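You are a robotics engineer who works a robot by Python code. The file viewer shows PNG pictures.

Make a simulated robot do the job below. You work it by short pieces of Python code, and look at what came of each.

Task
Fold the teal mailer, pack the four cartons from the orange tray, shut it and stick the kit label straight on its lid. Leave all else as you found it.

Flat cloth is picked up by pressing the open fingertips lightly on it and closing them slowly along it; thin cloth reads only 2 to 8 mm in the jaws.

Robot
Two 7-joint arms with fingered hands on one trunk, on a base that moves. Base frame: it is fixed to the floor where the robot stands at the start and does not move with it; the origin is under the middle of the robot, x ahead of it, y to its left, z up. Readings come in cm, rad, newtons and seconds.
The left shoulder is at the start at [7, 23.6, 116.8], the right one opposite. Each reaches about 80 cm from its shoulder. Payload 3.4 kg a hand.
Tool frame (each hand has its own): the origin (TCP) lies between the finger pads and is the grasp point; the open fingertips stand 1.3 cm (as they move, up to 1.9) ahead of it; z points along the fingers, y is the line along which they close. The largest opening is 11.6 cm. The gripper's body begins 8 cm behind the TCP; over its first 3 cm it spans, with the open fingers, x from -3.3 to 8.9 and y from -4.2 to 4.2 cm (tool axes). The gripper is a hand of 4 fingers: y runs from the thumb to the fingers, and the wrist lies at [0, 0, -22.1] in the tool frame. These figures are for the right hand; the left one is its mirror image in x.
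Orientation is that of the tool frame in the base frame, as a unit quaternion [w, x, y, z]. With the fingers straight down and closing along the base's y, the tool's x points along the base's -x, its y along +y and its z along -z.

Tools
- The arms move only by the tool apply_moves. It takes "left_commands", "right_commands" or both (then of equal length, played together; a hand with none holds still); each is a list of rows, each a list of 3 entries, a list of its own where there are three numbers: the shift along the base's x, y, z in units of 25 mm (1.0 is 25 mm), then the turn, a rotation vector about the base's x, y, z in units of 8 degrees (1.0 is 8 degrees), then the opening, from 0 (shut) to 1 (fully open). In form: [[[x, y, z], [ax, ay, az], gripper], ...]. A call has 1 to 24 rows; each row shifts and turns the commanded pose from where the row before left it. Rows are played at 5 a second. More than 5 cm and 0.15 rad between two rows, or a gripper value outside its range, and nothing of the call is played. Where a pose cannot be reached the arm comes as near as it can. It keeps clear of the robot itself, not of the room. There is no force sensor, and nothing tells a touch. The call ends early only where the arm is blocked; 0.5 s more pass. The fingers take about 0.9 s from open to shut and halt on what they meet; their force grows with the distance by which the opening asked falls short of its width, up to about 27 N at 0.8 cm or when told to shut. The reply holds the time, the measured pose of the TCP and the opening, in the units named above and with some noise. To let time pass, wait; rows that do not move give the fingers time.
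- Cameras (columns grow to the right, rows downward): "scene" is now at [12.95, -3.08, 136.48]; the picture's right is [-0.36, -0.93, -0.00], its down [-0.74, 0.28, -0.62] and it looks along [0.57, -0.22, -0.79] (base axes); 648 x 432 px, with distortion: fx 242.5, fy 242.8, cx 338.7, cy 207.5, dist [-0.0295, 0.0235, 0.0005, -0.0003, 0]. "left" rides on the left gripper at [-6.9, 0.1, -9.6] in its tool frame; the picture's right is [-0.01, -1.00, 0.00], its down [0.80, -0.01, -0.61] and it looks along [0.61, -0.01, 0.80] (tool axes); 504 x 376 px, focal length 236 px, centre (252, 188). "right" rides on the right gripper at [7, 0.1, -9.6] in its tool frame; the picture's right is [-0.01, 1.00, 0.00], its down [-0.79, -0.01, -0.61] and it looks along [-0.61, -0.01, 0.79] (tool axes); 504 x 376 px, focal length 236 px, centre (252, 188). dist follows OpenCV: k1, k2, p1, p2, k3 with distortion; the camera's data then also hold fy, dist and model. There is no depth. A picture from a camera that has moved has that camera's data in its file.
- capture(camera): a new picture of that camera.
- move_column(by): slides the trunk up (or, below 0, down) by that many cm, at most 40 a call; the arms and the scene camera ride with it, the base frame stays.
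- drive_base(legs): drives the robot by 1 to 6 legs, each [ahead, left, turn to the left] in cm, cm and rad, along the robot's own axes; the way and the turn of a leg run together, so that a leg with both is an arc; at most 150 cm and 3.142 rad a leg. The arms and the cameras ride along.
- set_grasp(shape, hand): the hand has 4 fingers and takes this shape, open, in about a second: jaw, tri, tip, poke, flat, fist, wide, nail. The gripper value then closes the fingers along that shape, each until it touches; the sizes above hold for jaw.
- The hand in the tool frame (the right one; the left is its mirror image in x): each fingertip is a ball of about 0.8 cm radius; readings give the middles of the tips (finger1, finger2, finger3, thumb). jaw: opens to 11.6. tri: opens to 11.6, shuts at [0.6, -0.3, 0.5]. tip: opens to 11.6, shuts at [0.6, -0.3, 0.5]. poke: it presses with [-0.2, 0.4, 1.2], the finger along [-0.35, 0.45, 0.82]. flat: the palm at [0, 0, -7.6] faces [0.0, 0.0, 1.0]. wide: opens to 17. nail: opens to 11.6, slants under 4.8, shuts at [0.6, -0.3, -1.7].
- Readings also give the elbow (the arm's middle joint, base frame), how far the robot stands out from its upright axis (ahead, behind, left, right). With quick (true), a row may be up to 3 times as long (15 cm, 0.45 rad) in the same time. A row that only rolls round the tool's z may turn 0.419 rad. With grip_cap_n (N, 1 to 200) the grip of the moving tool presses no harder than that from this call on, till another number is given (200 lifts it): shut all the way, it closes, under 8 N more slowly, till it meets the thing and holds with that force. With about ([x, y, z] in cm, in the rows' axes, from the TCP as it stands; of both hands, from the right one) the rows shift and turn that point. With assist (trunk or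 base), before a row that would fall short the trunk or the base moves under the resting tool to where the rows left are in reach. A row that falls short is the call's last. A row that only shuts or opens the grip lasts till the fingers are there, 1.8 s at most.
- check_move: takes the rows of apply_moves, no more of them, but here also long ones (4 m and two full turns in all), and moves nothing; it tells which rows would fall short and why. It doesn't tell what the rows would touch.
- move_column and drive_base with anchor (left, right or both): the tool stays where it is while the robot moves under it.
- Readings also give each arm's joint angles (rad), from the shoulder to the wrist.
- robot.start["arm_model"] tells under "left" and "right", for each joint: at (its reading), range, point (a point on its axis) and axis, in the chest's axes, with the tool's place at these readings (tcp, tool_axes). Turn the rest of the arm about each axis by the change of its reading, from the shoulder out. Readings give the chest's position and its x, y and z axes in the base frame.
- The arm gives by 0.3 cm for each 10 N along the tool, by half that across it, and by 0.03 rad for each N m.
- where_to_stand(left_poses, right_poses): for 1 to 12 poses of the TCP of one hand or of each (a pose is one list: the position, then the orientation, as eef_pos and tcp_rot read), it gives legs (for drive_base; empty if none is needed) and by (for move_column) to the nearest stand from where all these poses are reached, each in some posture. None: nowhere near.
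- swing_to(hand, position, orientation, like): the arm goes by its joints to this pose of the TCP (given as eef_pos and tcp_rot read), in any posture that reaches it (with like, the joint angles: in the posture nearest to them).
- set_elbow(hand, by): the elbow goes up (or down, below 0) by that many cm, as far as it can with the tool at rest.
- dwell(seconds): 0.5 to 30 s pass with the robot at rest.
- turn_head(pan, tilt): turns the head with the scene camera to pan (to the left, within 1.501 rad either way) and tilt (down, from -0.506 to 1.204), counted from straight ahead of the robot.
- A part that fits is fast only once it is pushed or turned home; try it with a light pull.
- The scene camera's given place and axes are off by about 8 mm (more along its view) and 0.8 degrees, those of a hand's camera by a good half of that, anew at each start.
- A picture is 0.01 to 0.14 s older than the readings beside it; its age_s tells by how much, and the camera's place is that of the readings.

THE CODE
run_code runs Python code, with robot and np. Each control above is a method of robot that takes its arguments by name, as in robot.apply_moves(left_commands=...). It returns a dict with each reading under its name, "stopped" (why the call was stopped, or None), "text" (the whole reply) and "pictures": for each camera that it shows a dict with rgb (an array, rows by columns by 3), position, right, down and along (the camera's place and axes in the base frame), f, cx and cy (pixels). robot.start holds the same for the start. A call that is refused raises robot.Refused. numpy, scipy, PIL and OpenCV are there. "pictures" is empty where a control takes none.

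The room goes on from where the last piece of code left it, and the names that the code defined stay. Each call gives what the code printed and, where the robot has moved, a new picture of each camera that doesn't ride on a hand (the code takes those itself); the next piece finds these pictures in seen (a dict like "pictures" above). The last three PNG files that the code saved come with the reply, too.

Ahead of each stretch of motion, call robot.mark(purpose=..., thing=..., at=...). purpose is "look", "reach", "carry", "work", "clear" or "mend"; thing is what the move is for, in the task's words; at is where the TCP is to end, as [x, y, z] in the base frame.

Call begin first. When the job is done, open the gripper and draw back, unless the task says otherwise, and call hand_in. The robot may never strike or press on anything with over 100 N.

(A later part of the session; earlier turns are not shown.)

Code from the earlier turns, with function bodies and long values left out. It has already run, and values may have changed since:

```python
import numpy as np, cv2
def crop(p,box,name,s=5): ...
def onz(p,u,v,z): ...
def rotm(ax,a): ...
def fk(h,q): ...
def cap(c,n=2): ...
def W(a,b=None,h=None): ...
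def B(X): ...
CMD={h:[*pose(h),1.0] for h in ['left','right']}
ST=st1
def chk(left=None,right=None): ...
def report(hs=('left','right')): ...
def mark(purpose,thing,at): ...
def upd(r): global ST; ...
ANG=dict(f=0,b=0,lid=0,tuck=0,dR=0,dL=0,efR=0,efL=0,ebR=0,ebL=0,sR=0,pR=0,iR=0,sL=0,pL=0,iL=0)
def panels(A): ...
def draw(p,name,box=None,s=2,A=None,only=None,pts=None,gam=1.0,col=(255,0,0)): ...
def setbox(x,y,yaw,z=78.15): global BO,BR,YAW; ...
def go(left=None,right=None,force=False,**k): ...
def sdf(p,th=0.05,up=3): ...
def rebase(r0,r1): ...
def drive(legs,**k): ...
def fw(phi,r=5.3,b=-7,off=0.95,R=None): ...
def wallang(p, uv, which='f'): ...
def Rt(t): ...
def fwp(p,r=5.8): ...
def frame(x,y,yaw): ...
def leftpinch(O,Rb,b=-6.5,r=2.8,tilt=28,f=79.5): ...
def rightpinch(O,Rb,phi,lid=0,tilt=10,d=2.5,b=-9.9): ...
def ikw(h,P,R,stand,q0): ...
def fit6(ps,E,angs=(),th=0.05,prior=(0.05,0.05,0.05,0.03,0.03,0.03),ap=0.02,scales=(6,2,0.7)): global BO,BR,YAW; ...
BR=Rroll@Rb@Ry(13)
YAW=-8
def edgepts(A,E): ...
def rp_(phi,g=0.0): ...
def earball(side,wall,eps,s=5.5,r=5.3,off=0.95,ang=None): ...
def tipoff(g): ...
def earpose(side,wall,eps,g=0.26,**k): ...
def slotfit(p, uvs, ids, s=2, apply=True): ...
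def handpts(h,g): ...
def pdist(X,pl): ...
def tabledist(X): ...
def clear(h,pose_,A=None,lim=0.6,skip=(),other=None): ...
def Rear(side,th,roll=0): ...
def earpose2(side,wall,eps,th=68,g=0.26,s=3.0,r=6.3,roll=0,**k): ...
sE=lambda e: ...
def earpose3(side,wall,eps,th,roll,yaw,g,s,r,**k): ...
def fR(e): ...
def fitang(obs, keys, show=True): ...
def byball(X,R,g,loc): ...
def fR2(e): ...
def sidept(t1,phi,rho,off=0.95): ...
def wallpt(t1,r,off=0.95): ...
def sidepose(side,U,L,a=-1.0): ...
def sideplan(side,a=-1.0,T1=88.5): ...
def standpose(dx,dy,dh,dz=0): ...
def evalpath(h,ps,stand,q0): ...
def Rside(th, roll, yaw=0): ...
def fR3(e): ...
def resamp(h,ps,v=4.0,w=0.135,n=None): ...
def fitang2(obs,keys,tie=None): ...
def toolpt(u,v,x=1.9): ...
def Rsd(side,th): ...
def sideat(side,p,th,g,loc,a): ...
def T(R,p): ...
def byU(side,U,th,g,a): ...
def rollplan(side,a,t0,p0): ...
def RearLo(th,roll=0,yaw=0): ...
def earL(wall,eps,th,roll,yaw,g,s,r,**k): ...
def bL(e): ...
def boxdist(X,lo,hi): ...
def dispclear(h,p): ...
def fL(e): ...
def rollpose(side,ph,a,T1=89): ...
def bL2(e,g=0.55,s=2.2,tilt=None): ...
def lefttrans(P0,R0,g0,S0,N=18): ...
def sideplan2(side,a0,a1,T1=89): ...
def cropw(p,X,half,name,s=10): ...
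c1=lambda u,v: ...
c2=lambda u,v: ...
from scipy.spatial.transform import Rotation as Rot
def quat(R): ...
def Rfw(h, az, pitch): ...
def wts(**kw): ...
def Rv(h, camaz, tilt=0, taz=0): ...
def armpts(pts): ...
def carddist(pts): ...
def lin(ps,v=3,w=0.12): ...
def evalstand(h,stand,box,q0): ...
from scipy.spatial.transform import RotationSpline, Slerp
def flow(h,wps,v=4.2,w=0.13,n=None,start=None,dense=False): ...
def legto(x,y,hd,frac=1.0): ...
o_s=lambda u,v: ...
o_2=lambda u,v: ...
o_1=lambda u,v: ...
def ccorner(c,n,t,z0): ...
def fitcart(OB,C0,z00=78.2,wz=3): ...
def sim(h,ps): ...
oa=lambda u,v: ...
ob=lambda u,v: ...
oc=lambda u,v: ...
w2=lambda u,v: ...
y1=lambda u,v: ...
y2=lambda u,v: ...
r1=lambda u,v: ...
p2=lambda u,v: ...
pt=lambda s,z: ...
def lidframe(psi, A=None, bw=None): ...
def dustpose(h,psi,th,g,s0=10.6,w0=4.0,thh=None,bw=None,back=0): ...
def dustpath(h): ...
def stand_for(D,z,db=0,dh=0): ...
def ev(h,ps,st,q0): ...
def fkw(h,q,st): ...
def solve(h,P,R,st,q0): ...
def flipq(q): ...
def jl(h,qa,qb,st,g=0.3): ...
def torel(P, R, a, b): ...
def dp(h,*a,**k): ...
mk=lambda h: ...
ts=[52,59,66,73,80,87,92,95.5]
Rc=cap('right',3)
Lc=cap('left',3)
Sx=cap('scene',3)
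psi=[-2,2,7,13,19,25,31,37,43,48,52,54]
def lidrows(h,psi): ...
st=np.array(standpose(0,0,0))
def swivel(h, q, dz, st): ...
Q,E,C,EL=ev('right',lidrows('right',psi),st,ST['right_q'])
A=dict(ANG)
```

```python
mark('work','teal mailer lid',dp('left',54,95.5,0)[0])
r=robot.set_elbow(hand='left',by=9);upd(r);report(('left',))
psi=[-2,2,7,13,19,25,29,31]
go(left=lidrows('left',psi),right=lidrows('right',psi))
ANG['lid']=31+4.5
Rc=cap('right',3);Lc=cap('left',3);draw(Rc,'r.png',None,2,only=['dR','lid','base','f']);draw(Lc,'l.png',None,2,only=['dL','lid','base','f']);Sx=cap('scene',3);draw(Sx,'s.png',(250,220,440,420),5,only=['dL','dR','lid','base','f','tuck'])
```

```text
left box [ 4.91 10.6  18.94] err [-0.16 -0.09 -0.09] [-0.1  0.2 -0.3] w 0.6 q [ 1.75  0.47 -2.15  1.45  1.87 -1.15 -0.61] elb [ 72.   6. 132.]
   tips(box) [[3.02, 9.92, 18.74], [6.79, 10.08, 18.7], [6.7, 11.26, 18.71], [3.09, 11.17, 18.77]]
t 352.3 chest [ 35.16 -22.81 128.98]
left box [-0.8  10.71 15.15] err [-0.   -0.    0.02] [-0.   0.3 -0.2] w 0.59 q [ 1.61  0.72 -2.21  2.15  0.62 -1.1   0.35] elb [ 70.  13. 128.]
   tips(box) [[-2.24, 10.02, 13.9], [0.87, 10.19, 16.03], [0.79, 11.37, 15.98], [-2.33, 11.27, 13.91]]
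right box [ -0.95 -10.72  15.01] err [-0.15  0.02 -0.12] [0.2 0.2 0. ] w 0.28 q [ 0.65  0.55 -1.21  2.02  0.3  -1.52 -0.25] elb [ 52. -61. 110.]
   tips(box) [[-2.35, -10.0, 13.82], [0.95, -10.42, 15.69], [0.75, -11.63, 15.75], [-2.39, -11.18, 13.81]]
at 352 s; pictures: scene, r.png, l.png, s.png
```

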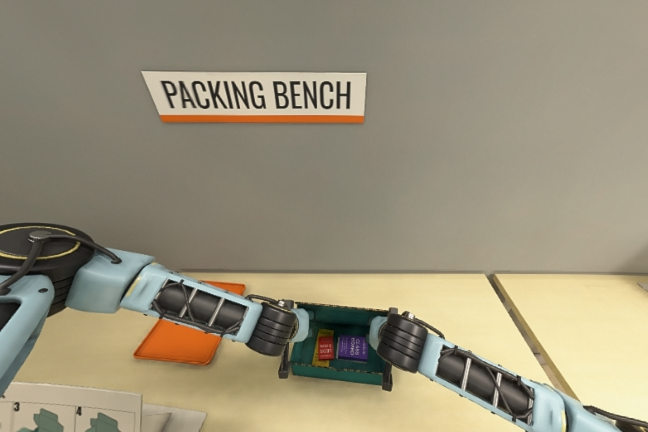

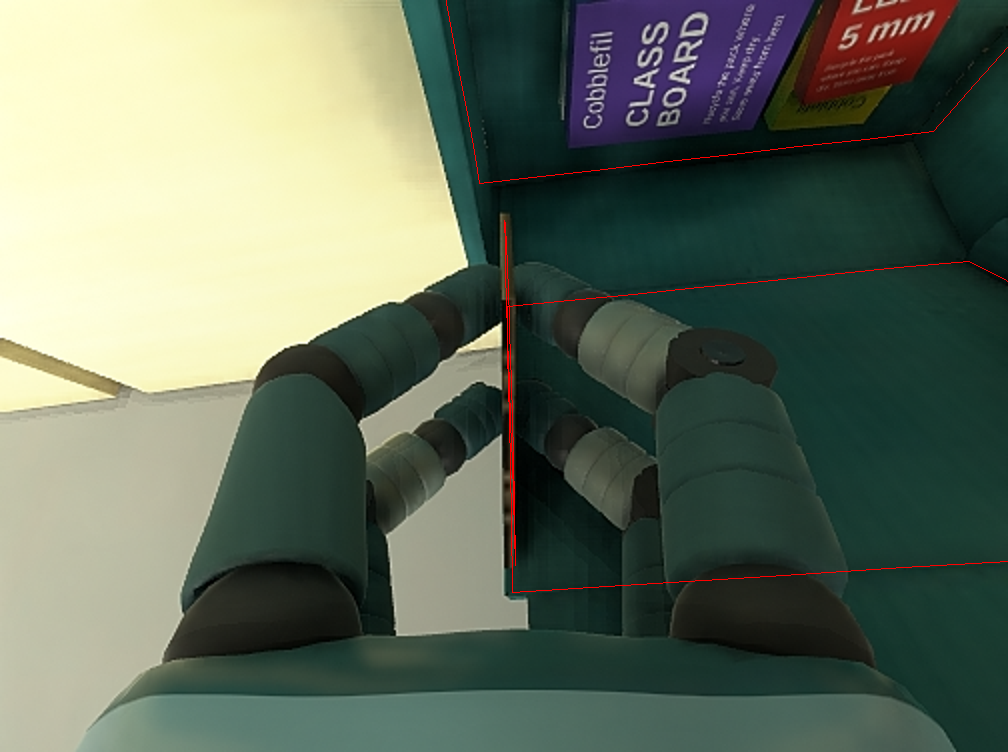

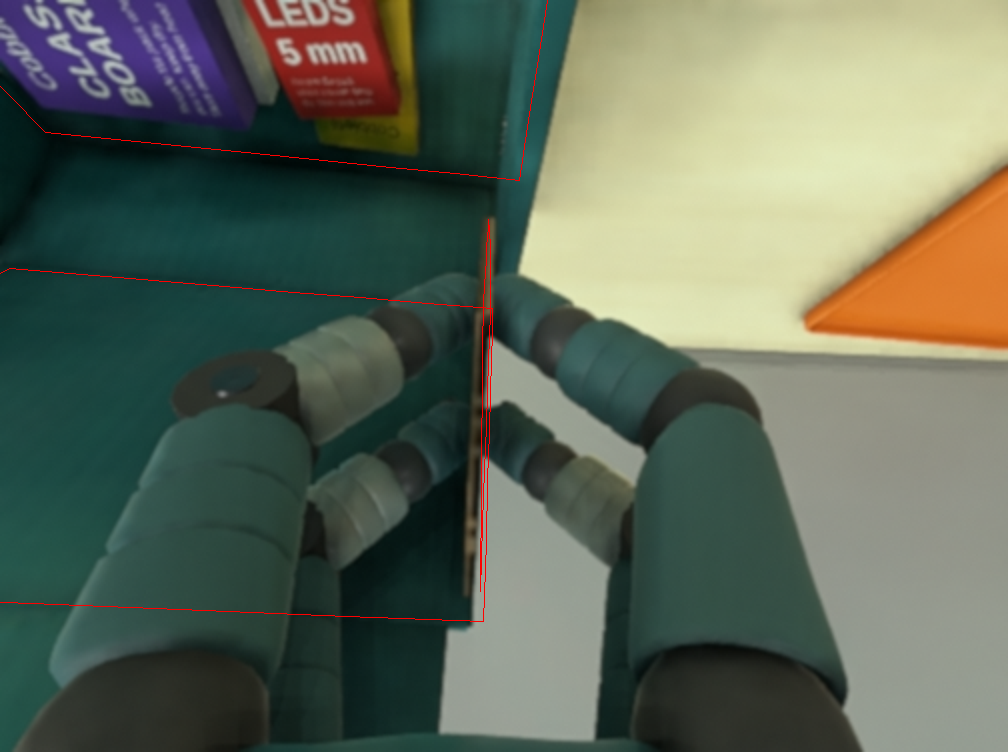

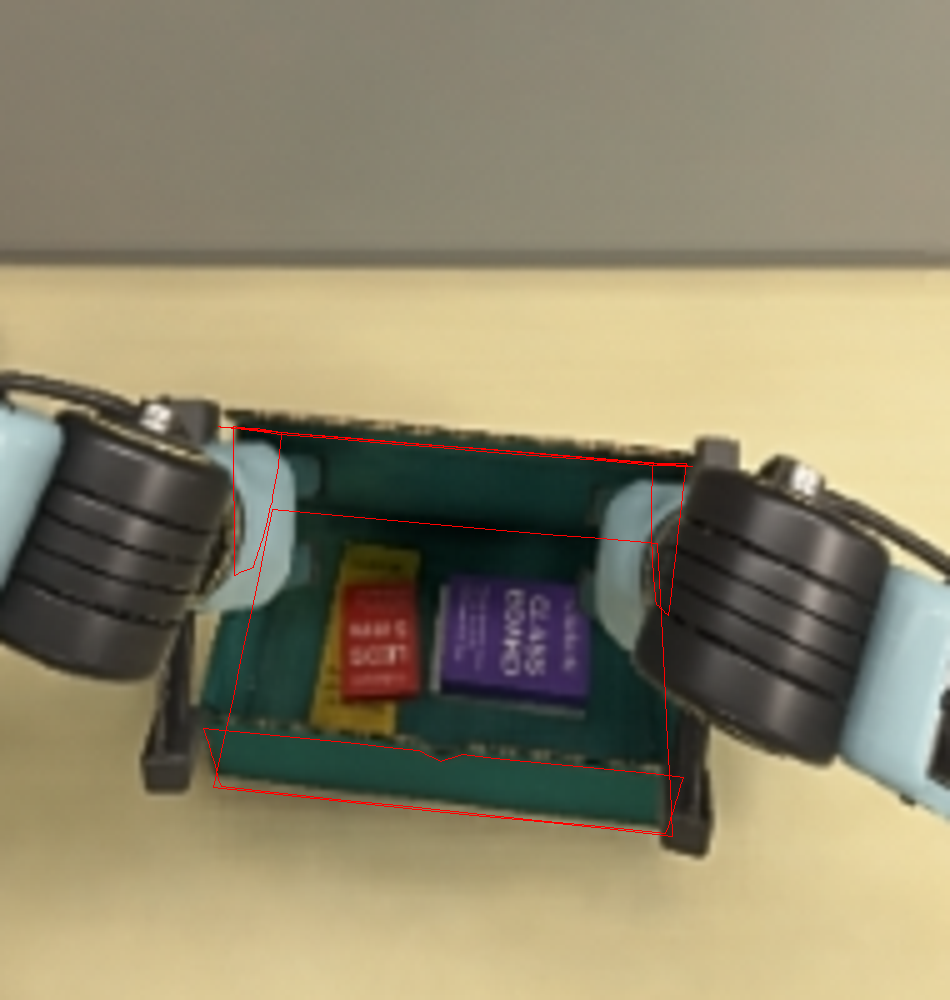

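```python
psi=[33,38,43,48,52,54]
Q,E,C,EL=ev('left',lidrows('left',psi),np.array(standpose(0,0,0)),ST['left_q']);print(E.max().round(2),C.round(0),Q[-1].round(2))
go(left=lidrows('left',psi),right=lidrows('right',psi))
ANG['lid']=54+4.5
Rc=cap('right',3);Lc=cap('left',3);draw(Rc,'r.png',None,2,only=['dR','lid','base','f'],gam=0.7);draw(Lc,'l.png',None,2,only=['dL','lid','base','f'],gam=0.7);Sx=cap('scene',3);draw(Sx,'s.png',(250,260,440,432),5,only=['dL','dR','lid','base','f','tuck'])
```

```text
0.0 [18. 16. 14. 12. 11. 11.] [ 1.31  0.61 -2.35  2.1  -0.11 -1.42  0.74]
t 353.8 chest [ 35.09 -22.74 129.06]
left box [-2.88 10.47 11.09] err [ 0.04 -0.25  0.11] [-0.1  0.1 -0. ] w 0.59 q [ 1.19  0.7  -2.21  2.11 -0.17 -1.41  0.62] elb [ 68.  12. 119.]
   tips(box) [[-3.71, 9.77, 9.38], [-1.6, 9.84, 12.61], [-1.74, 11.14, 12.48], [-3.76, 11.02, 9.35]]
right box [ -3.17 -10.87  11.06] err [-0.24 -0.13  0.08] [-0.   0.1  0.2] w 0.28 q [ 0.48  0.6  -1.45  2.   -0.4  -1.35  0.06] elb [ 48. -62. 108.]
   tips(box) [[-3.99, -10.16, 9.41], [-1.7, -10.57, 12.42], [-1.89, -11.78, 12.4], [-4.03, -11.34, 9.39]]
at 354 s; pictures: scene, r.png, l.png, s.png
```

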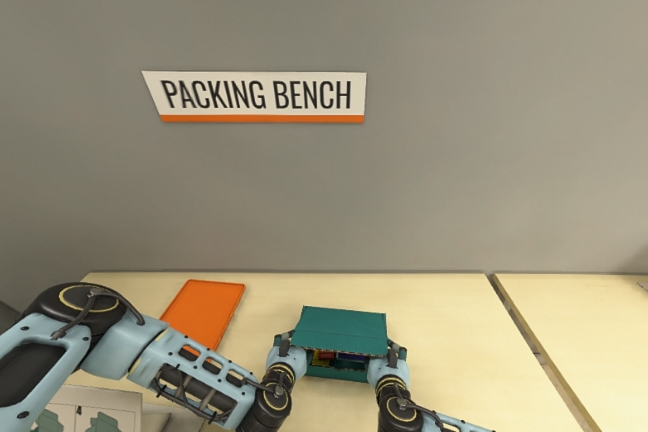

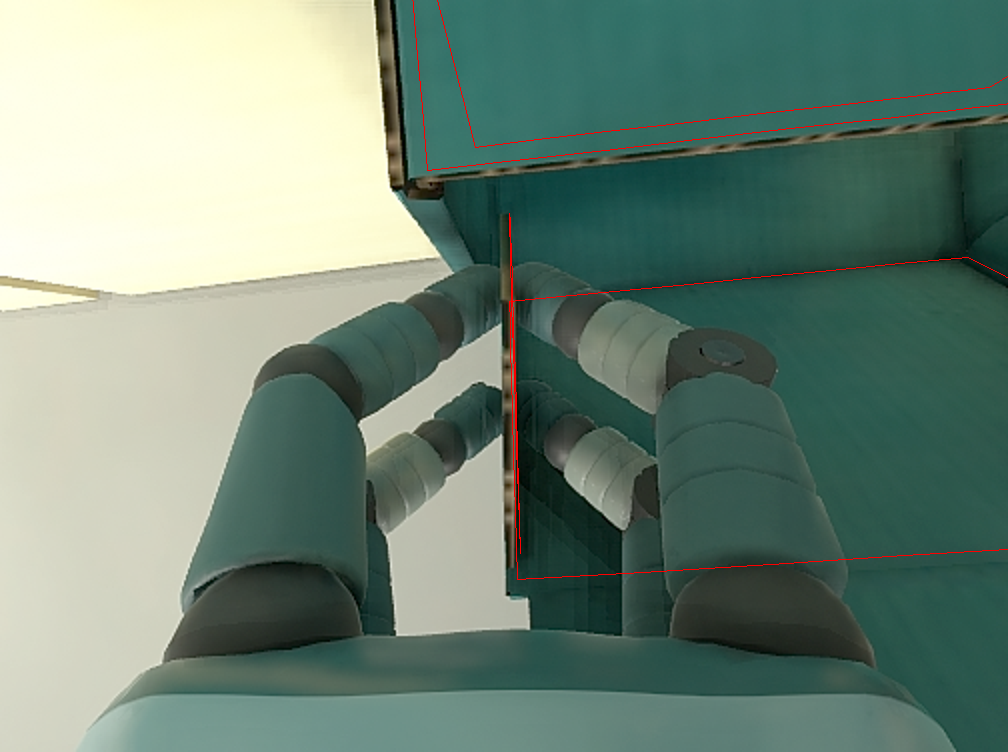

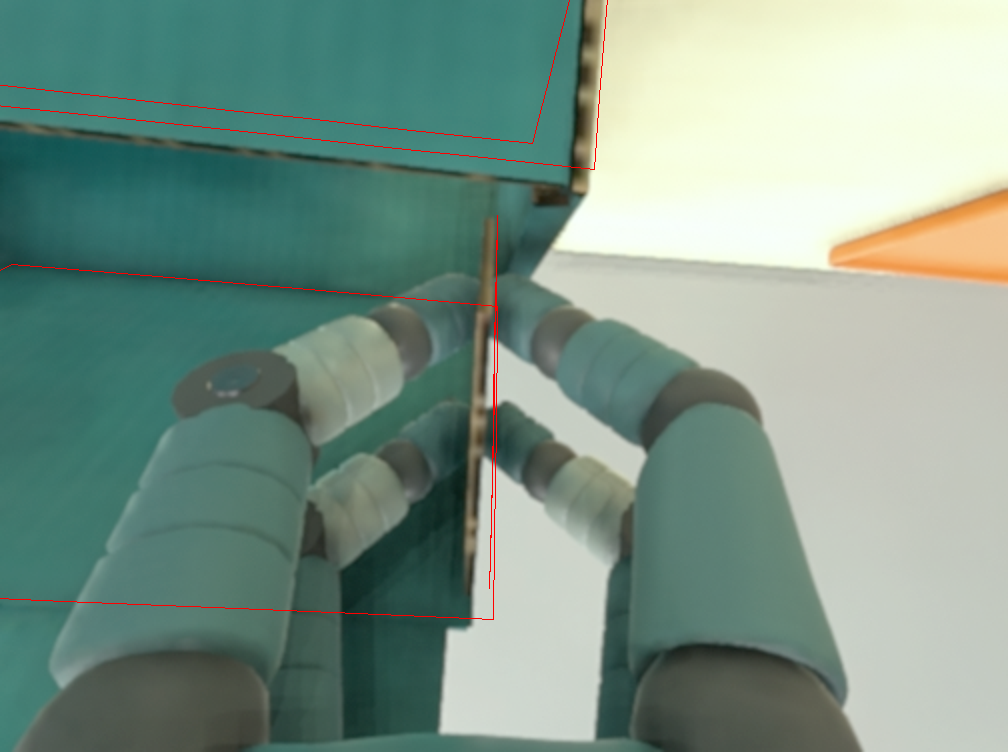

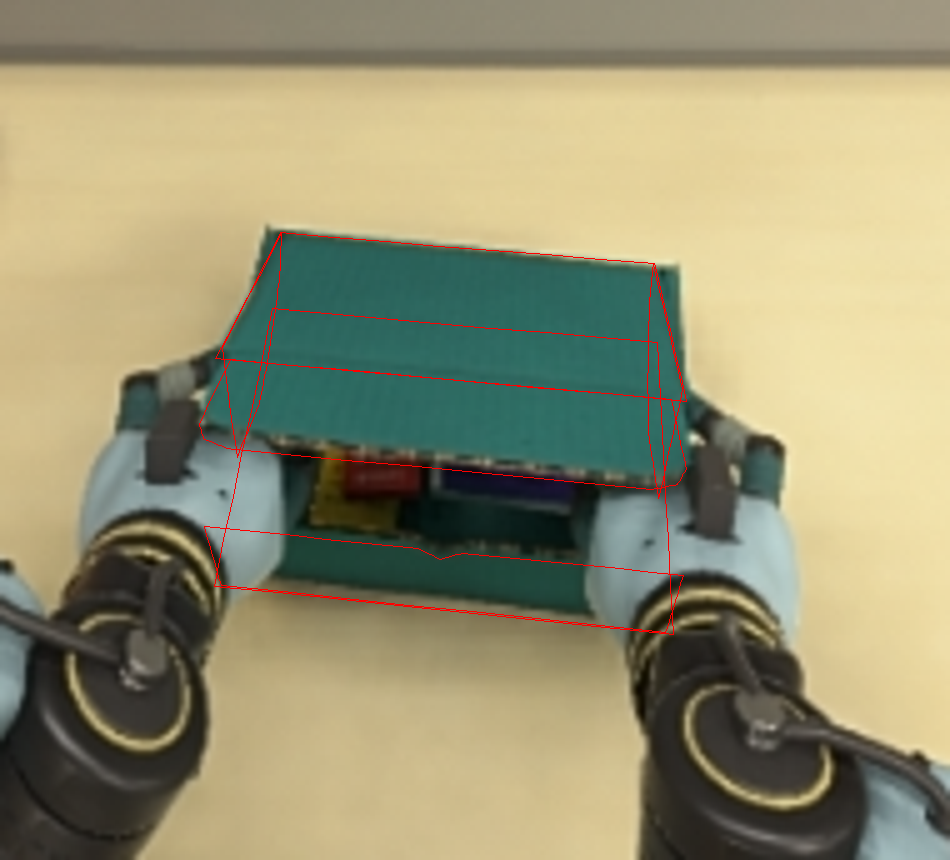

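```python
zt=78.15+7.55
for p,pts in ((Rc,[(408,181),(700,153),(1000,123)]),(Lc,[(570,188),(300,157),(0,126)])):
    print([B(onz(p,u/2-.5,v/2-.5,zt)).round(2).tolist() for u,v in pts])
sx=lambda u,v:(Sx,250+u/5-.5,260+v/5-.5)
print('front bottom',[B(onz(*sx(*a),78.0)).round(2).tolist() for a in [(275,578),(590,613)]],'front top',[B(onz(*sx(*a),zt)).round(2).tolist() for a in [(320,522),(565,552)]])
print('back corners',[B(onz(*sx(*a),86.0)).round(2).tolist() for a in [(267,227),(679,267)]])
print('tuck hinge R',B(onz(Rc,510/2,597/2,78.15+16.6)).round(2),'L',B(onz(Lc,470/2,627/2,78.15+16.6)).round(2))
crop(Sx,(270,295,420,400),'a.png',7)
```

```text
[[-7.38, -12.19, 7.55], [-7.17, -6.94, 7.55], [-7.02, -1.71, 7.55]]
[[-6.93, 11.55, 7.55], [-7.05, 7.22, 7.55], [-7.03, 2.77, 7.55]]
front bottom [[-6.99, 8.97, -0.15], [-7.08, -7.83, -0.15]] front top [[-7.01, 6.07, 7.55], [-7.24, -6.05, 7.55]]
back corners [[8.46, 11.97, 7.85], [8.09, -12.51, 7.85]]
tuck hinge R [ -4.63 -11.24  16.6 ] L [-4.11 10.57 16.6 ]
at 354 s; pictures: a.png
```

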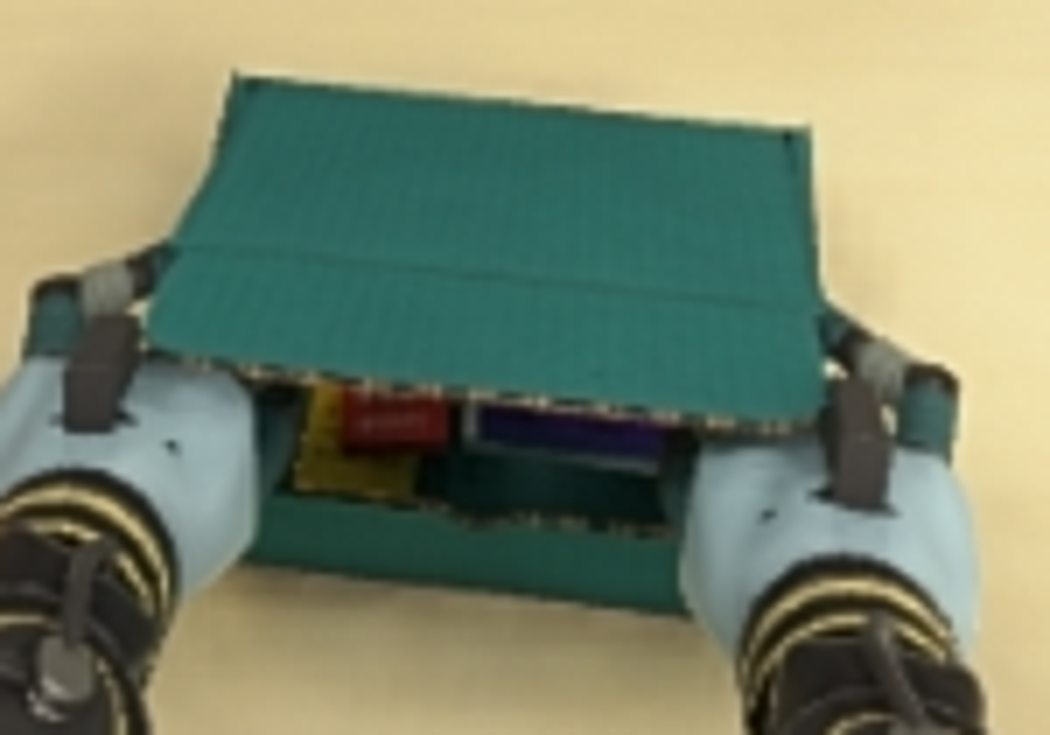

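```python
X=W(np.array([0.75,-0.3,0]));Ldust={h:[dp(h,54,95.5,g,back=k) for g,k in ((0.13,0),(0.15,2),(0.17,5),(0.2,8))] for h in ('left','right')}
setbox(X[0],X[1],YAW-0.9);ANG.update(b=91.2,lid=52.8,tuck=0,dL=90,dR=90)
_hp=handpts
def handpts(h,g):
    o=_hp(h,g);m=1 if h=='right' else -1
    o['blk']=np.array([[x*m,y,z,0.2] for x in (-4,-5.2,-6.3) for y in (-0.8,0.8) for z in (-10.5,-12,-13.5)]);return o
def Aof(psi,tk,d=90): 
    A=dict(ANG);A.update(lid=psi+90-ANG['b'],tuck=tk,dL=d,dR=d);return A
def tuckside(h,psi,th,g,cs=1,lam=15,d0=4.1,bt=9.0,back=0,lag=0):
    sg=1 if h=='left' else -1;H,es,ew=lidframe(psi);eb=np.array([0,sg,0.])
    f=lambda t:(es*np.cos(np.radians(t))+ew*np.sin(np.radians(t)),-es*np.sin(np.radians(t))+ew*np.cos(np.radians(t)))
    t,n=f(th);tip=H+es*15+t*d0+eb*(bt+back);t2,n2=f(th+lag)
    z=-eb*np.cos(np.radians(lam))+n2*np.sin(np.radians(lam));c=t2*cs;x=c if h=='right' else -c
    return (W(tip-z*0.35),BR@np.c_[x,np.cross(z,x),z],g)
st=np.array(standpose(0,0,0))
for lam in (0,10,20):
  for bt in (9.0,9.5):
    print(lam,bt,[(th,[x for x in clear('right',tuckside('right',58,th,0,1,lam,bt=bt),Aof(58,th),lim=0.5,skip=('tuck',))][:1]) for th in (50,60,70,80)])
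for cs in (1,-1):
    pre=tuckside('right',54,0,0.3,cs,12,back=5)
    ps=flow('right',Ldust['right']+[(W(np.array([-11,-15,18.5])),Slerp([0,1],Rot.from_matrix([CMD['right'][1],pre[1]]))(0.3).as_matrix(),0.3),pre])
    n=len(ps);ps+=[tuckside('right',54,0,0,cs,12)]+[tuckside('right',54+t/10,t,0,cs,12) for t in range(10,71,10)]
    Q,E,C,EL=ev('right',ps,st,ST['right_q']);print(cs,n,E.max().round(2),np.abs(np.diff(Q,axis=0)).max().round(2),Q[n].round(2),Q[-1].round(2),EL[n].round(0),EL[-1].round(0))
    print([clear('right',p,Aof(54,0),lim=0.5)[:1] for p in ps[:n]])
```

```text
0 9.0 [(50, [(0.26, 'fino-', 'dR')]), (60, [(-0.31, 'fino-', 'dR')]), (70, [(-0.82, 'fino-', 'dR')]), (80, [(-0.88, 'fino-', 'dR')])]
0 9.5 [(50, [(0.43, 'fino-', 'dR')]), (60, [(-0.05, 'fino-', 'dR')]), (70, [(-0.46, 'fino-', 'dR')]), (80, [(-0.98, 'fino-', 'dR')])]
10 9.0 [(50, []), (60, [(0.11, 'fino-', 'dR')]), (70, [(-0.29, 'fino-', 'dR')]), (80, [(-0.7, 'fino-', 'dR')])]
10 9.5 [(50, []), (60, [(0.3, 'fino-', 'dR')]), (70, [(-0.16, 'fino-', 'dR')]), (80, [(-0.58, 'fino-', 'dR')])]
20 9.0 [(50, []), (60, [(0.48, 'fino-', 'dR')]), (70, [(0.04, 'fino-', 'dR')]), (80, [(-0.41, 'fino-', 'dR')])]
20 9.5 [(50, []), (60, []), (70, [(0.2, 'fino-', 'dR')]), (80, [(-0.17, 'fino-', 'dR')])]
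1 19 0.13 0.35 [ 0.49  0.84 -1.02  1.57  2.47 -1.04 -1.21] [ 0.08  0.72 -0.71  1.55  2.32 -0.89 -2.66] [ 46. -67. 112.] [ 40. -64. 108.]
[[(-0.04, 'tipc-', 'dR')], [(0.26, 'fino+', 'tuck')], [(0.29, 'fino+', 'tuck')], [(-0.37, 'fino+', 'tuck')], [(-0.65, 'fino+', 'tuck')], [], [], [], [], [], [], [], [], [], [], [], [], [], []]
-1 21 0.0 0.24 [ 1.39  0.79 -2.28  1.57 -2.81 -0.94  1.28] [ 0.89  0.89 -1.86  1.55 -2.86 -0.74 -0.22] [ 55. -68. 124.] [ 50. -68. 116.]
[[(-0.03, 'tipc-', 'dR')], [(0.26, 'fino+', 'tuck')], [(0.44, 'fino+', 'tuck')], [(0.48, 'fino+', 'tuck')], [(0.28, 'tipo+', 'tuck')], [(0.48, 'tipo+', 'tuck')], [], [], [], [], [], [], [], [], [], [], [], [], [], [], []]
at 354 s; pictures: none, as the robot has not moved
```

```python
def ts_(psi,th,g,**k):
    k.setdefault('lam',18);k.setdefault('d0',3.9);k.setdefault('bt',9.1);return tuckside('right',psi,th,g,1,**k)
pre=ts_(54,0,0.3,back=4.2)
P8,R8,_=Ldust['right'][-1];H,es,ew=lidframe(54)
out=(P8+BR@(es*2.0+ew*0.6+np.array([0,-2.5,0])),R8,0.2)
best=[]
for dn in (0,10,20):
    Rm=Slerp([0,1],Rot.from_matrix([R8,pre[1]]))(0.5).as_matrix();z=Rm[:,2];ax=np.cross(z,[0,0,-1.]);Rm=rotm(ax/np.linalg.norm(ax),np.radians(dn))@Rm
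    ps=flow('right',Ldust['right'][1:]+[out,(W(np.array([-10.5,-17.5,19.0])),Rm,0.3),pre],start=Ldust['right'][0],w=0.138)
    Q,E,C,EL=ev('right',ps,st,ST['right_q']);print(dn,len(ps),E.max().round(2),np.abs(np.diff(Q,axis=0)).max().round(2),np.abs(Q[:,5]).min().round(2),Q[-1].round(2),Rm[:,2].round(2))
    print([clear('right',p,Aof(54,0),lim=0.6)[:1] for p in ps]);best.append(ps)
```

```text
0 18 0.59 0.34 0.58 [ 0.56  0.92 -1.04  1.53  2.45 -1.16 -1.18] [ 0.37  0.53 -0.76]
[[(0.04, 'palm', 'tuck')], [(0.21, 'fino+', 'tuck')], [], [], [], [], [], [], [], [], [], [], [], [], [], [], [], []]
10 18 0.43 0.27 0.83 [ 0.47  0.88 -0.91  1.53  2.36 -1.2  -1.13] [ 0.29  0.42 -0.86]
[[(0.04, 'palm', 'tuck')], [(0.2, 'fino+', 'tuck')], [], [], [], [], [], [], [], [], [], [], [], [], [], [], [], []]
20 19 0.0 0.26 1.03 [ 0.38  0.83 -0.76  1.53  2.26 -1.25 -1.08] [ 0.2   0.29 -0.94]
[[(0.04, 'palm', 'tuck')], [(0.21, 'fino+', 'tuck')], [], [], [], [], [], [], [], [], [], [], [], [], [], [], [], [], []]
at 354 s; pictures: none, as the robot has not moved
```

```python
ps=best[2];t=chk(right=[Ldust['right'][0]]+ps)
if 'every row' in t:
    mark('reach','teal mailer tuck flap',pre[0])
    go(right=[Ldust['right'][0]]+ps)
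    Rc=cap('right',3);draw(Rc,'r.png',None,2,only=['dR','lid','base','f','tuck','sR']);Sx=cap('scene',3);draw(Sx,'s.png',(250,260,460,432),5,only=['dL','dR','lid','base','f','tuck'])
```

```text
check: right hand would fall short: row 7 (row 7: joint 4 at its end (1 is at the shoulder); short by 0.4 cm and 0.035 rad; another posture of the arm reaches the last pose; with assist the robot looks for a place from which the rows are in reach)
right fingertips at the last pose, as now bent (base frame): [[70.9, -37.9, 98.6], [73.9, -38.3, 96.3], [73.2, -38.8, 95.4], [70.3, -38.1, 97.6]]
at 354 s; pictures: scene
```

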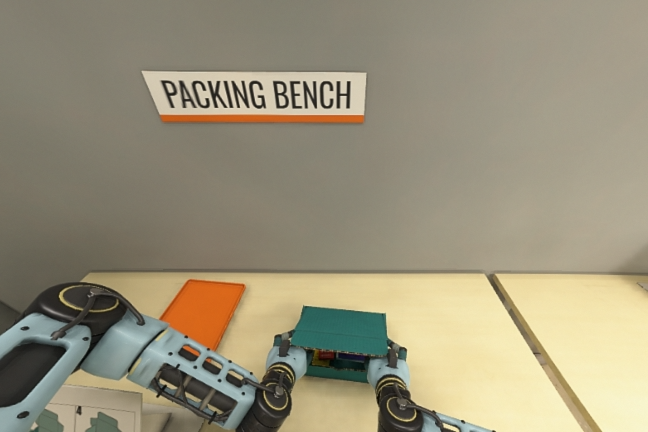

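```python
P0,R0,_=Ldust['right'][0]
off=lambda s,b,w=0:P0+BR@(es*s+ew*w+np.array([0,-b,0]))
Rm=Slerp([0,1],Rot.from_matrix([R0,pre[1]]))(0.55).as_matrix();z=Rm[:,2];ax=np.cross(z,[0,0,-1.]);Rm=rotm(ax/np.linalg.norm(ax),np.radians(13))@Rm
R1=Slerp([0,1],Rot.from_matrix([R0,Rm]))(0.2).as_matrix()
ps=flow('right',[(off(2,0,0.2),R0,0.14),(off(4.7,0.6,0.4),R0,0.14),(off(5.2,5.5,0.6),R1,0.14),(W(np.array([-6.8,-17.5,17.5])),Rm,0.25),pre],start=Ldust['right'][0],w=0.138,v=3.5)
Q,E,C,EL=ev('right',ps,st,ST['right_q']);print(len(ps),E.max().round(2),np.abs(np.diff(Q,axis=0)).max().round(2),np.abs(Q[:,5]).min().round(2),Q[:,3].max().round(2),Q[-1].round(2))
print([clear('right',p,Aof(54,0),lim=0.6)[:1] for p in ps])
t=chk(right=[Ldust['right'][0]]+ps)
```

```text
17 0.0 0.27 0.92 2.34 [ 0.46  0.88 -0.89  1.53  2.35 -1.2  -1.13]
[[(-0.01, 'tipc-', 'dR')], [], [(0.3, 'fino+', 'tuck')], [], [], [], [], [], [], [], [], [], [], [], [], [], []]
check: every row is in reach
right fingertips at the last pose, as now bent (base frame): [[70.9, -37.9, 98.6], [73.9, -38.3, 96.3], [73.2, -38.8, 95.4], [70.3, -38.1, 97.6]]
at 354 s; pictures: scene
```

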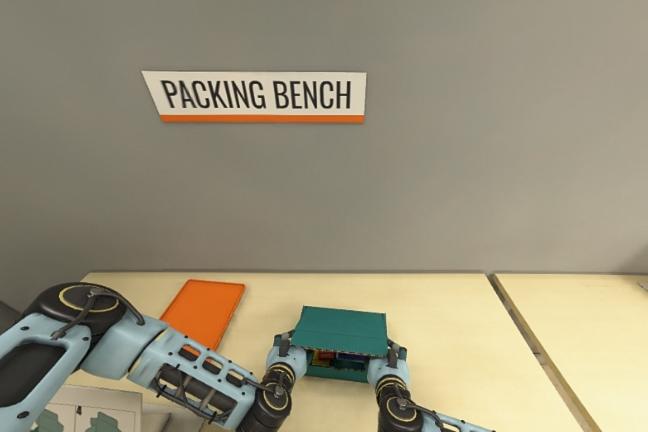

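```python
mark('reach','teal mailer tuck flap',pre[0])
go(right=[Ldust['right'][0]]+ps)
Rc=cap('right',3);draw(Rc,'r.png',None,2,only=['dR','lid','base','f','tuck','sR']);Sx=cap('scene',3);draw(Sx,'s.png',(250,260,460,432),5,only=['dL','dR','lid','base','f','tuck'])
```

```text
t 359.1 chest [ 35.12 -22.71 129.1 ]
left box [-3.76 10.99 11.04] err [0.12 0.02 0.06] [0.1 0.3 0.1] w 0.59 q [ 1.19  0.7  -2.21  2.11 -0.17 -1.41  0.62] elb [ 68.  12. 119.]
   tips(box) [[-4.58, 10.28, 9.33], [-2.51, 10.52, 12.57], [-2.61, 11.76, 12.47], [-4.76, 11.49, 9.27]]
right box [ -7.82 -13.73  18.72] err [-0.14 -0.08 -0.27] [-0.1  0.  -0.3] w 3.38 q [ 0.51  0.92 -0.98  1.56  2.41 -1.16 -1.16] elb [ 45. -69. 113.]
   tips(box) [[-7.98, -12.48, 21.58], [-4.93, -12.49, 19.41], [-7.77, -14.13, 15.55], [-10.67, -13.98, 17.81]]
at 359 s; pictures: scene, r.png, s.png
```

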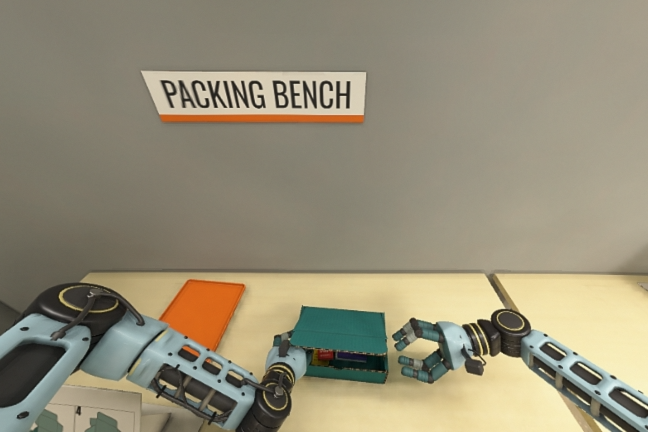

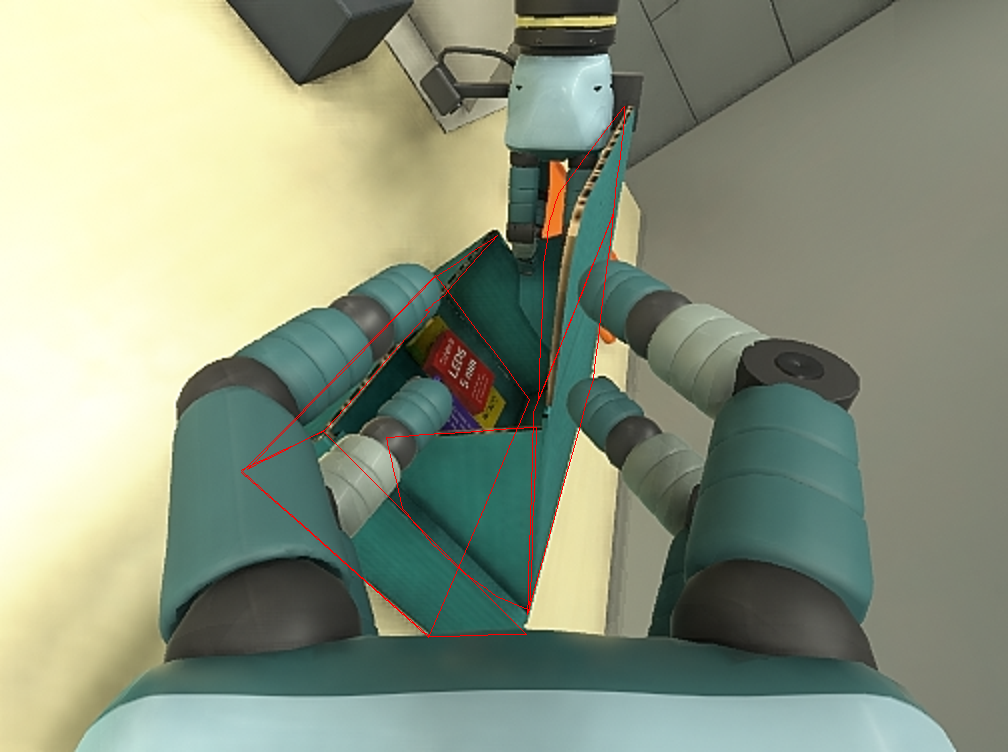

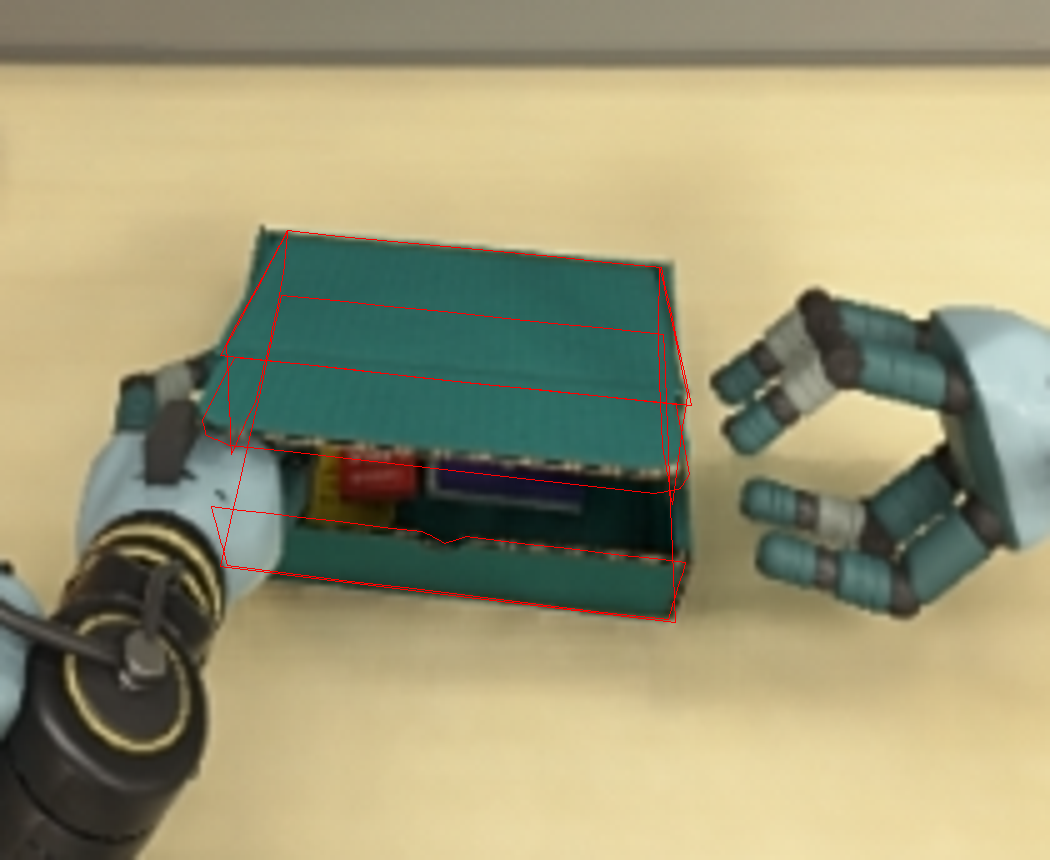

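```python
up=BR@(-ew)*0.55
sh=lambda p,k=1:(p[0]+up*k,p[1],p[2])
mark('reach','teal mailer tuck flap',ts_(54,0,0)[0])
go(right=[sh(ts_(54,0,0.3,back=2.6)),sh(ts_(54,0,0.3,back=0.5)),sh(ts_(54,0,0.22,back=-0.25)),sh(ts_(54,0,0.0,back=-0.25))])
Rc=cap('right',3);draw(Rc,'r.png',None,2,only=['dR','lid','tuck']);Sx=cap('scene',3);draw(Sx,'s.png',(250,260,460,432),5,only=['lid','f','tuck'])
```

```text
t 361.7 chest [ 35.14 -22.68 129.1 ]
left box [-3.78 10.98 11.03] err [0.1  0.02 0.05] [0.1 0.3 0. ] w 0.59 q [ 1.19  0.7  -2.21  2.11 -0.17 -1.41  0.62] elb [ 68.  12. 119.]
   tips(box) [[-4.6, 10.28, 9.32], [-2.53, 10.52, 12.56], [-2.63, 11.76, 12.46], [-4.78, 11.49, 9.26]]
right box [-7.38 -9.25 19.29] err [-0.02 -0.06 -0.15] [-0.   0.1 -0.5] w 0.0 q [ 0.53  0.83 -1.    1.58  2.34 -1.08 -1.08] elb [ 47. -67. 112.]
   tips(box) [[-8.68, -8.65, 20.72], [-5.53, -8.71, 18.53], [-6.28, -8.97, 17.61], [-9.25, -9.0, 19.83]]
at 362 s; pictures: scene, r.png, s.png
```

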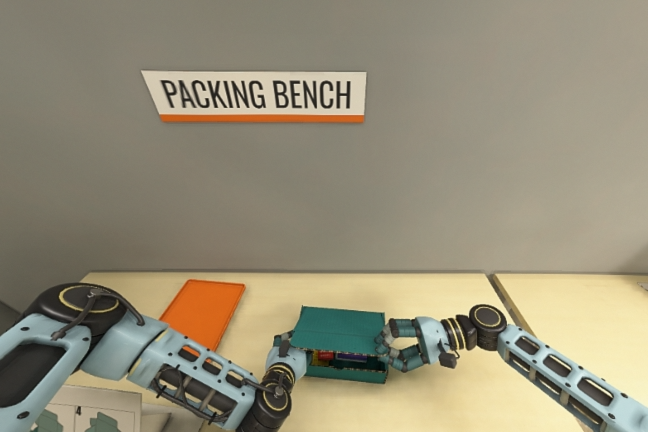

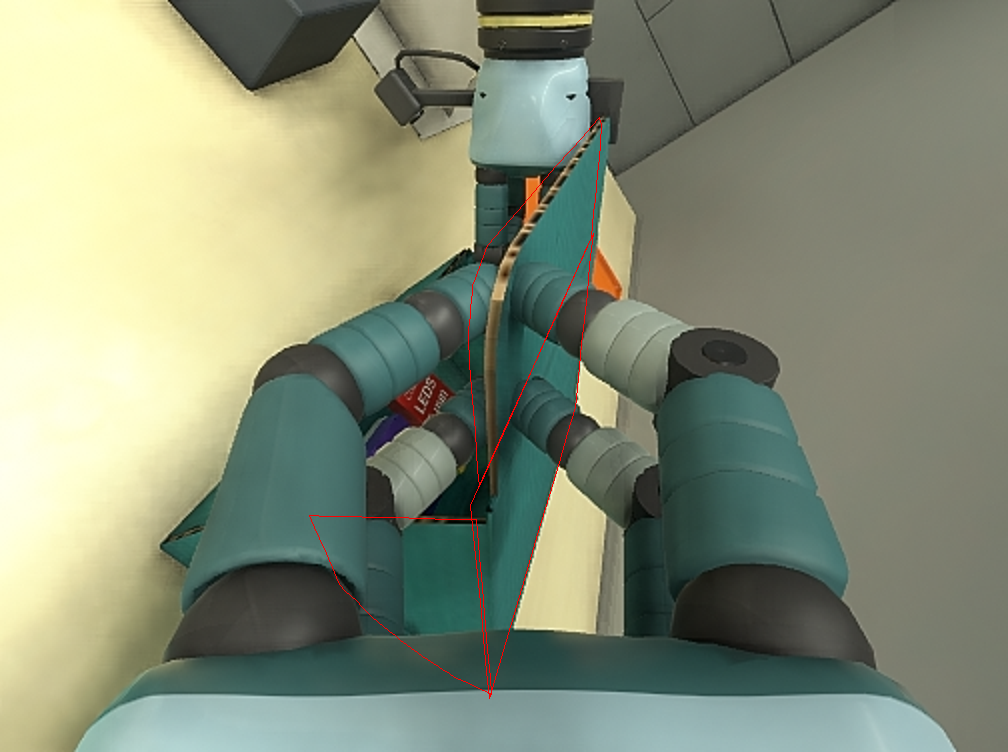

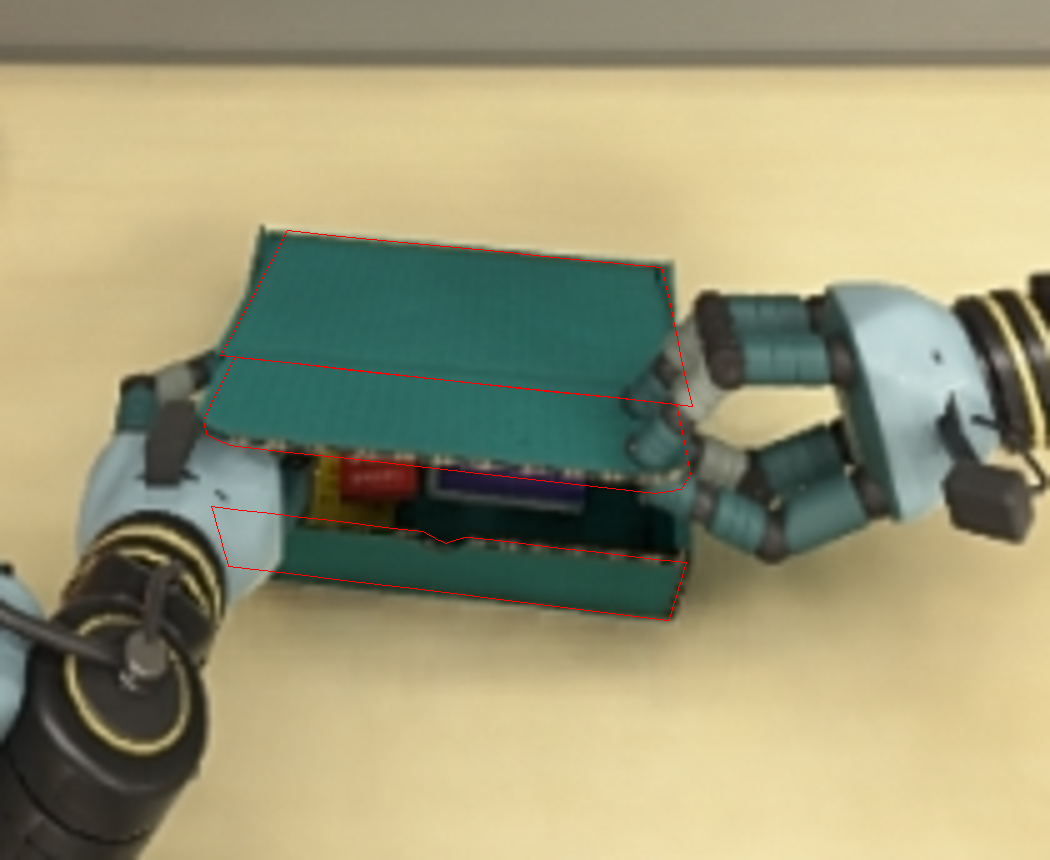

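```python
def lidpress(psi,g=0.0,s0=8.0,b0=0.0,lift=0.0,tilt=0):
    H,es,ew=lidframe(psi);c=H+es*s0-ew*(0.14+0.72+lift)+[0,b0,0]   # centre of the touching (front) tips
    R=Rv('left',90+YAW,tilt,YAW)
    return (W(c)+BR@np.array([0.65,0,0])-R[:,2]*0.35,R,g)
P0,R0,_=Ldust['left'][0]
offL=lambda s,b,w=0:P0+BR@(es*s+ew*w+np.array([0,b,0]))
hov=lidpress(57,0.0,lift=3.0,b0=1.5)
slL=Slerp([0,1],Rot.from_matrix([R0,hov[1]]))
lp=flow('left',[(offL(2,0,0.2),R0,0.14),(offL(4.7,0.6,0.4),R0,0.14),(offL(5.0,5.5,0.6),slL(0.08).as_matrix(),0.14),(W(np.array([-3.5,18,17.5])),slL(0.45).as_matrix(),0.1),(W(np.array([1.5,11,19])),slL(0.85).as_matrix(),0.0),hov],start=Ldust['left'][0],w=0.138,v=3.5)
lp=[Ldust['left'][0]]+lp
Q,E,C,EL=ev('left',lp,st,ST['left_q']);print(len(lp),E.max().round(2),np.abs(np.diff(Q,axis=0)).max().round(2),np.abs(Q[:,5]).min().round(2),Q[:,3].max().round(2),Q[-1].round(2),C.round(0))
print([clear('left',p,Aof(54,0),lim=0.6)[:1] for p in lp]);print([B(p[0]).round(0).tolist() for p in lp])
def tk(psi,th,g=0,k=0,**kw):
    p=ts_(psi,th,g,back=kw.pop('back',-0.25),d0=3.8,**kw);return (p[0]+up*k,p[1],p[2])
n=len(lp);rp=[tuple(CMD['right'][:3])]*(n-8)+[tk(54+t/12,t,k=max(0,1-t/20)) for t in (2,6,11,17,23,29,34,37)]
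t=chk(left=lp,right=rp)
```

```text
19 0.0 0.28 0.61 2.37 [ 1.7   0.17 -2.2   1.32  1.88 -1.03 -2.12] [ 9.  9.  9.  9.  9.  9. 10. 12. 13. 15. 17. 20. 22. 25. 27. 29. 28. 28. 28.]
[[(0.17, 'palm', 'tuck')], [(0.35, 'palm', 'tuck')], [], [], [], [], [], [], [], [], [], [], [], [], [], [], [], [], []]
[[-4.0, 11.0, 11.0], [-5.0, 11.0, 12.0], [-8.0, 12.0, 13.0], [-8.0, 15.0, 13.0], [-8.0, 17.0, 14.0], [-7.0, 17.0, 14.0], [-6.0, 17.0, 15.0], [-5.0, 18.0, 16.0], [-4.0, 18.0, 17.0], [-3.0, 18.0, 18.0], [-2.0, 18.0, 18.0], [-1.0, 17.0, 18.0], [-0.0, 15.0, 19.0], [0.0, 14.0, 19.0], [1.0, 12.0, 19.0], [2.0, 9.0, 19.0], [3.0, 6.0, 18.0], [3.0, 3.0, 16.0], [4.0, 2.0, 16.0]]
check: every row is in reach
left fingertips at the last pose, as now bent (base frame): [[85.3, -23.2, 93.6], [84.5, -27.0, 93.8], [85.8, -27.1, 93.8], [86.5, -23.4, 93.6]]
right fingertips at the last pose, as now bent (base frame): [[69.8, -33.2, 94.2], [73.5, -33.7, 94.5], [73.6, -34.0, 93.3], [69.9, -33.6, 93.1]]
at 362 s; pictures: scene
```

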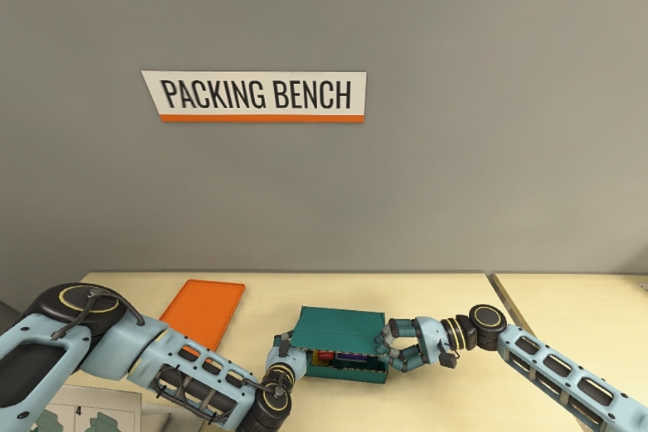

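```python
mark('work','teal mailer tuck flap',rp[-1][0])
go(left=lp,right=rp)
ANG.update(Aof(57,35))
Rc=cap('right',3);draw(Rc,'r.png',None,2,only=['dR','lid','tuck','sR']);Sx=cap('scene',3);draw(Sx,'s.png',(250,260,460,432),5,only=['lid','f','tuck']);Lc=cap('left',3);draw(Lc,'l.png',None,2,only=['lid','f','tuck','sL'])
```

```text
t 367.5 chest [ 35.3  -22.81 129.15]
left box [ 3.48  1.48 15.84] err [-0.1  -0.    0.09] [0.1 0.1 0.1] w 0.0 q [ 1.57  0.26 -1.99  1.35  1.66 -1.16 -2.07] elb [ 73.   0. 128.]
   tips(box) [[2.98, 3.37, 15.34], [3.06, -0.41, 15.46], [3.8, -0.42, 15.38], [3.94, 3.28, 15.45]]
right box [-8.97 -9.31 15.64] err [-0.13 -0.11 -0.15] [0.6 0.5 0.1] w 0.01 q [ 0.28  0.88 -0.87  1.73  2.22 -0.83 -1.76] elb [ 42. -68. 111.]
   tips(box) [[-10.97, -8.68, 16.12], [-7.06, -8.76, 16.23], [-6.98, -9.05, 14.94], [-10.77, -9.31, 14.89]]
at 367 s; pictures: scene, r.png, s.png, l.png
```

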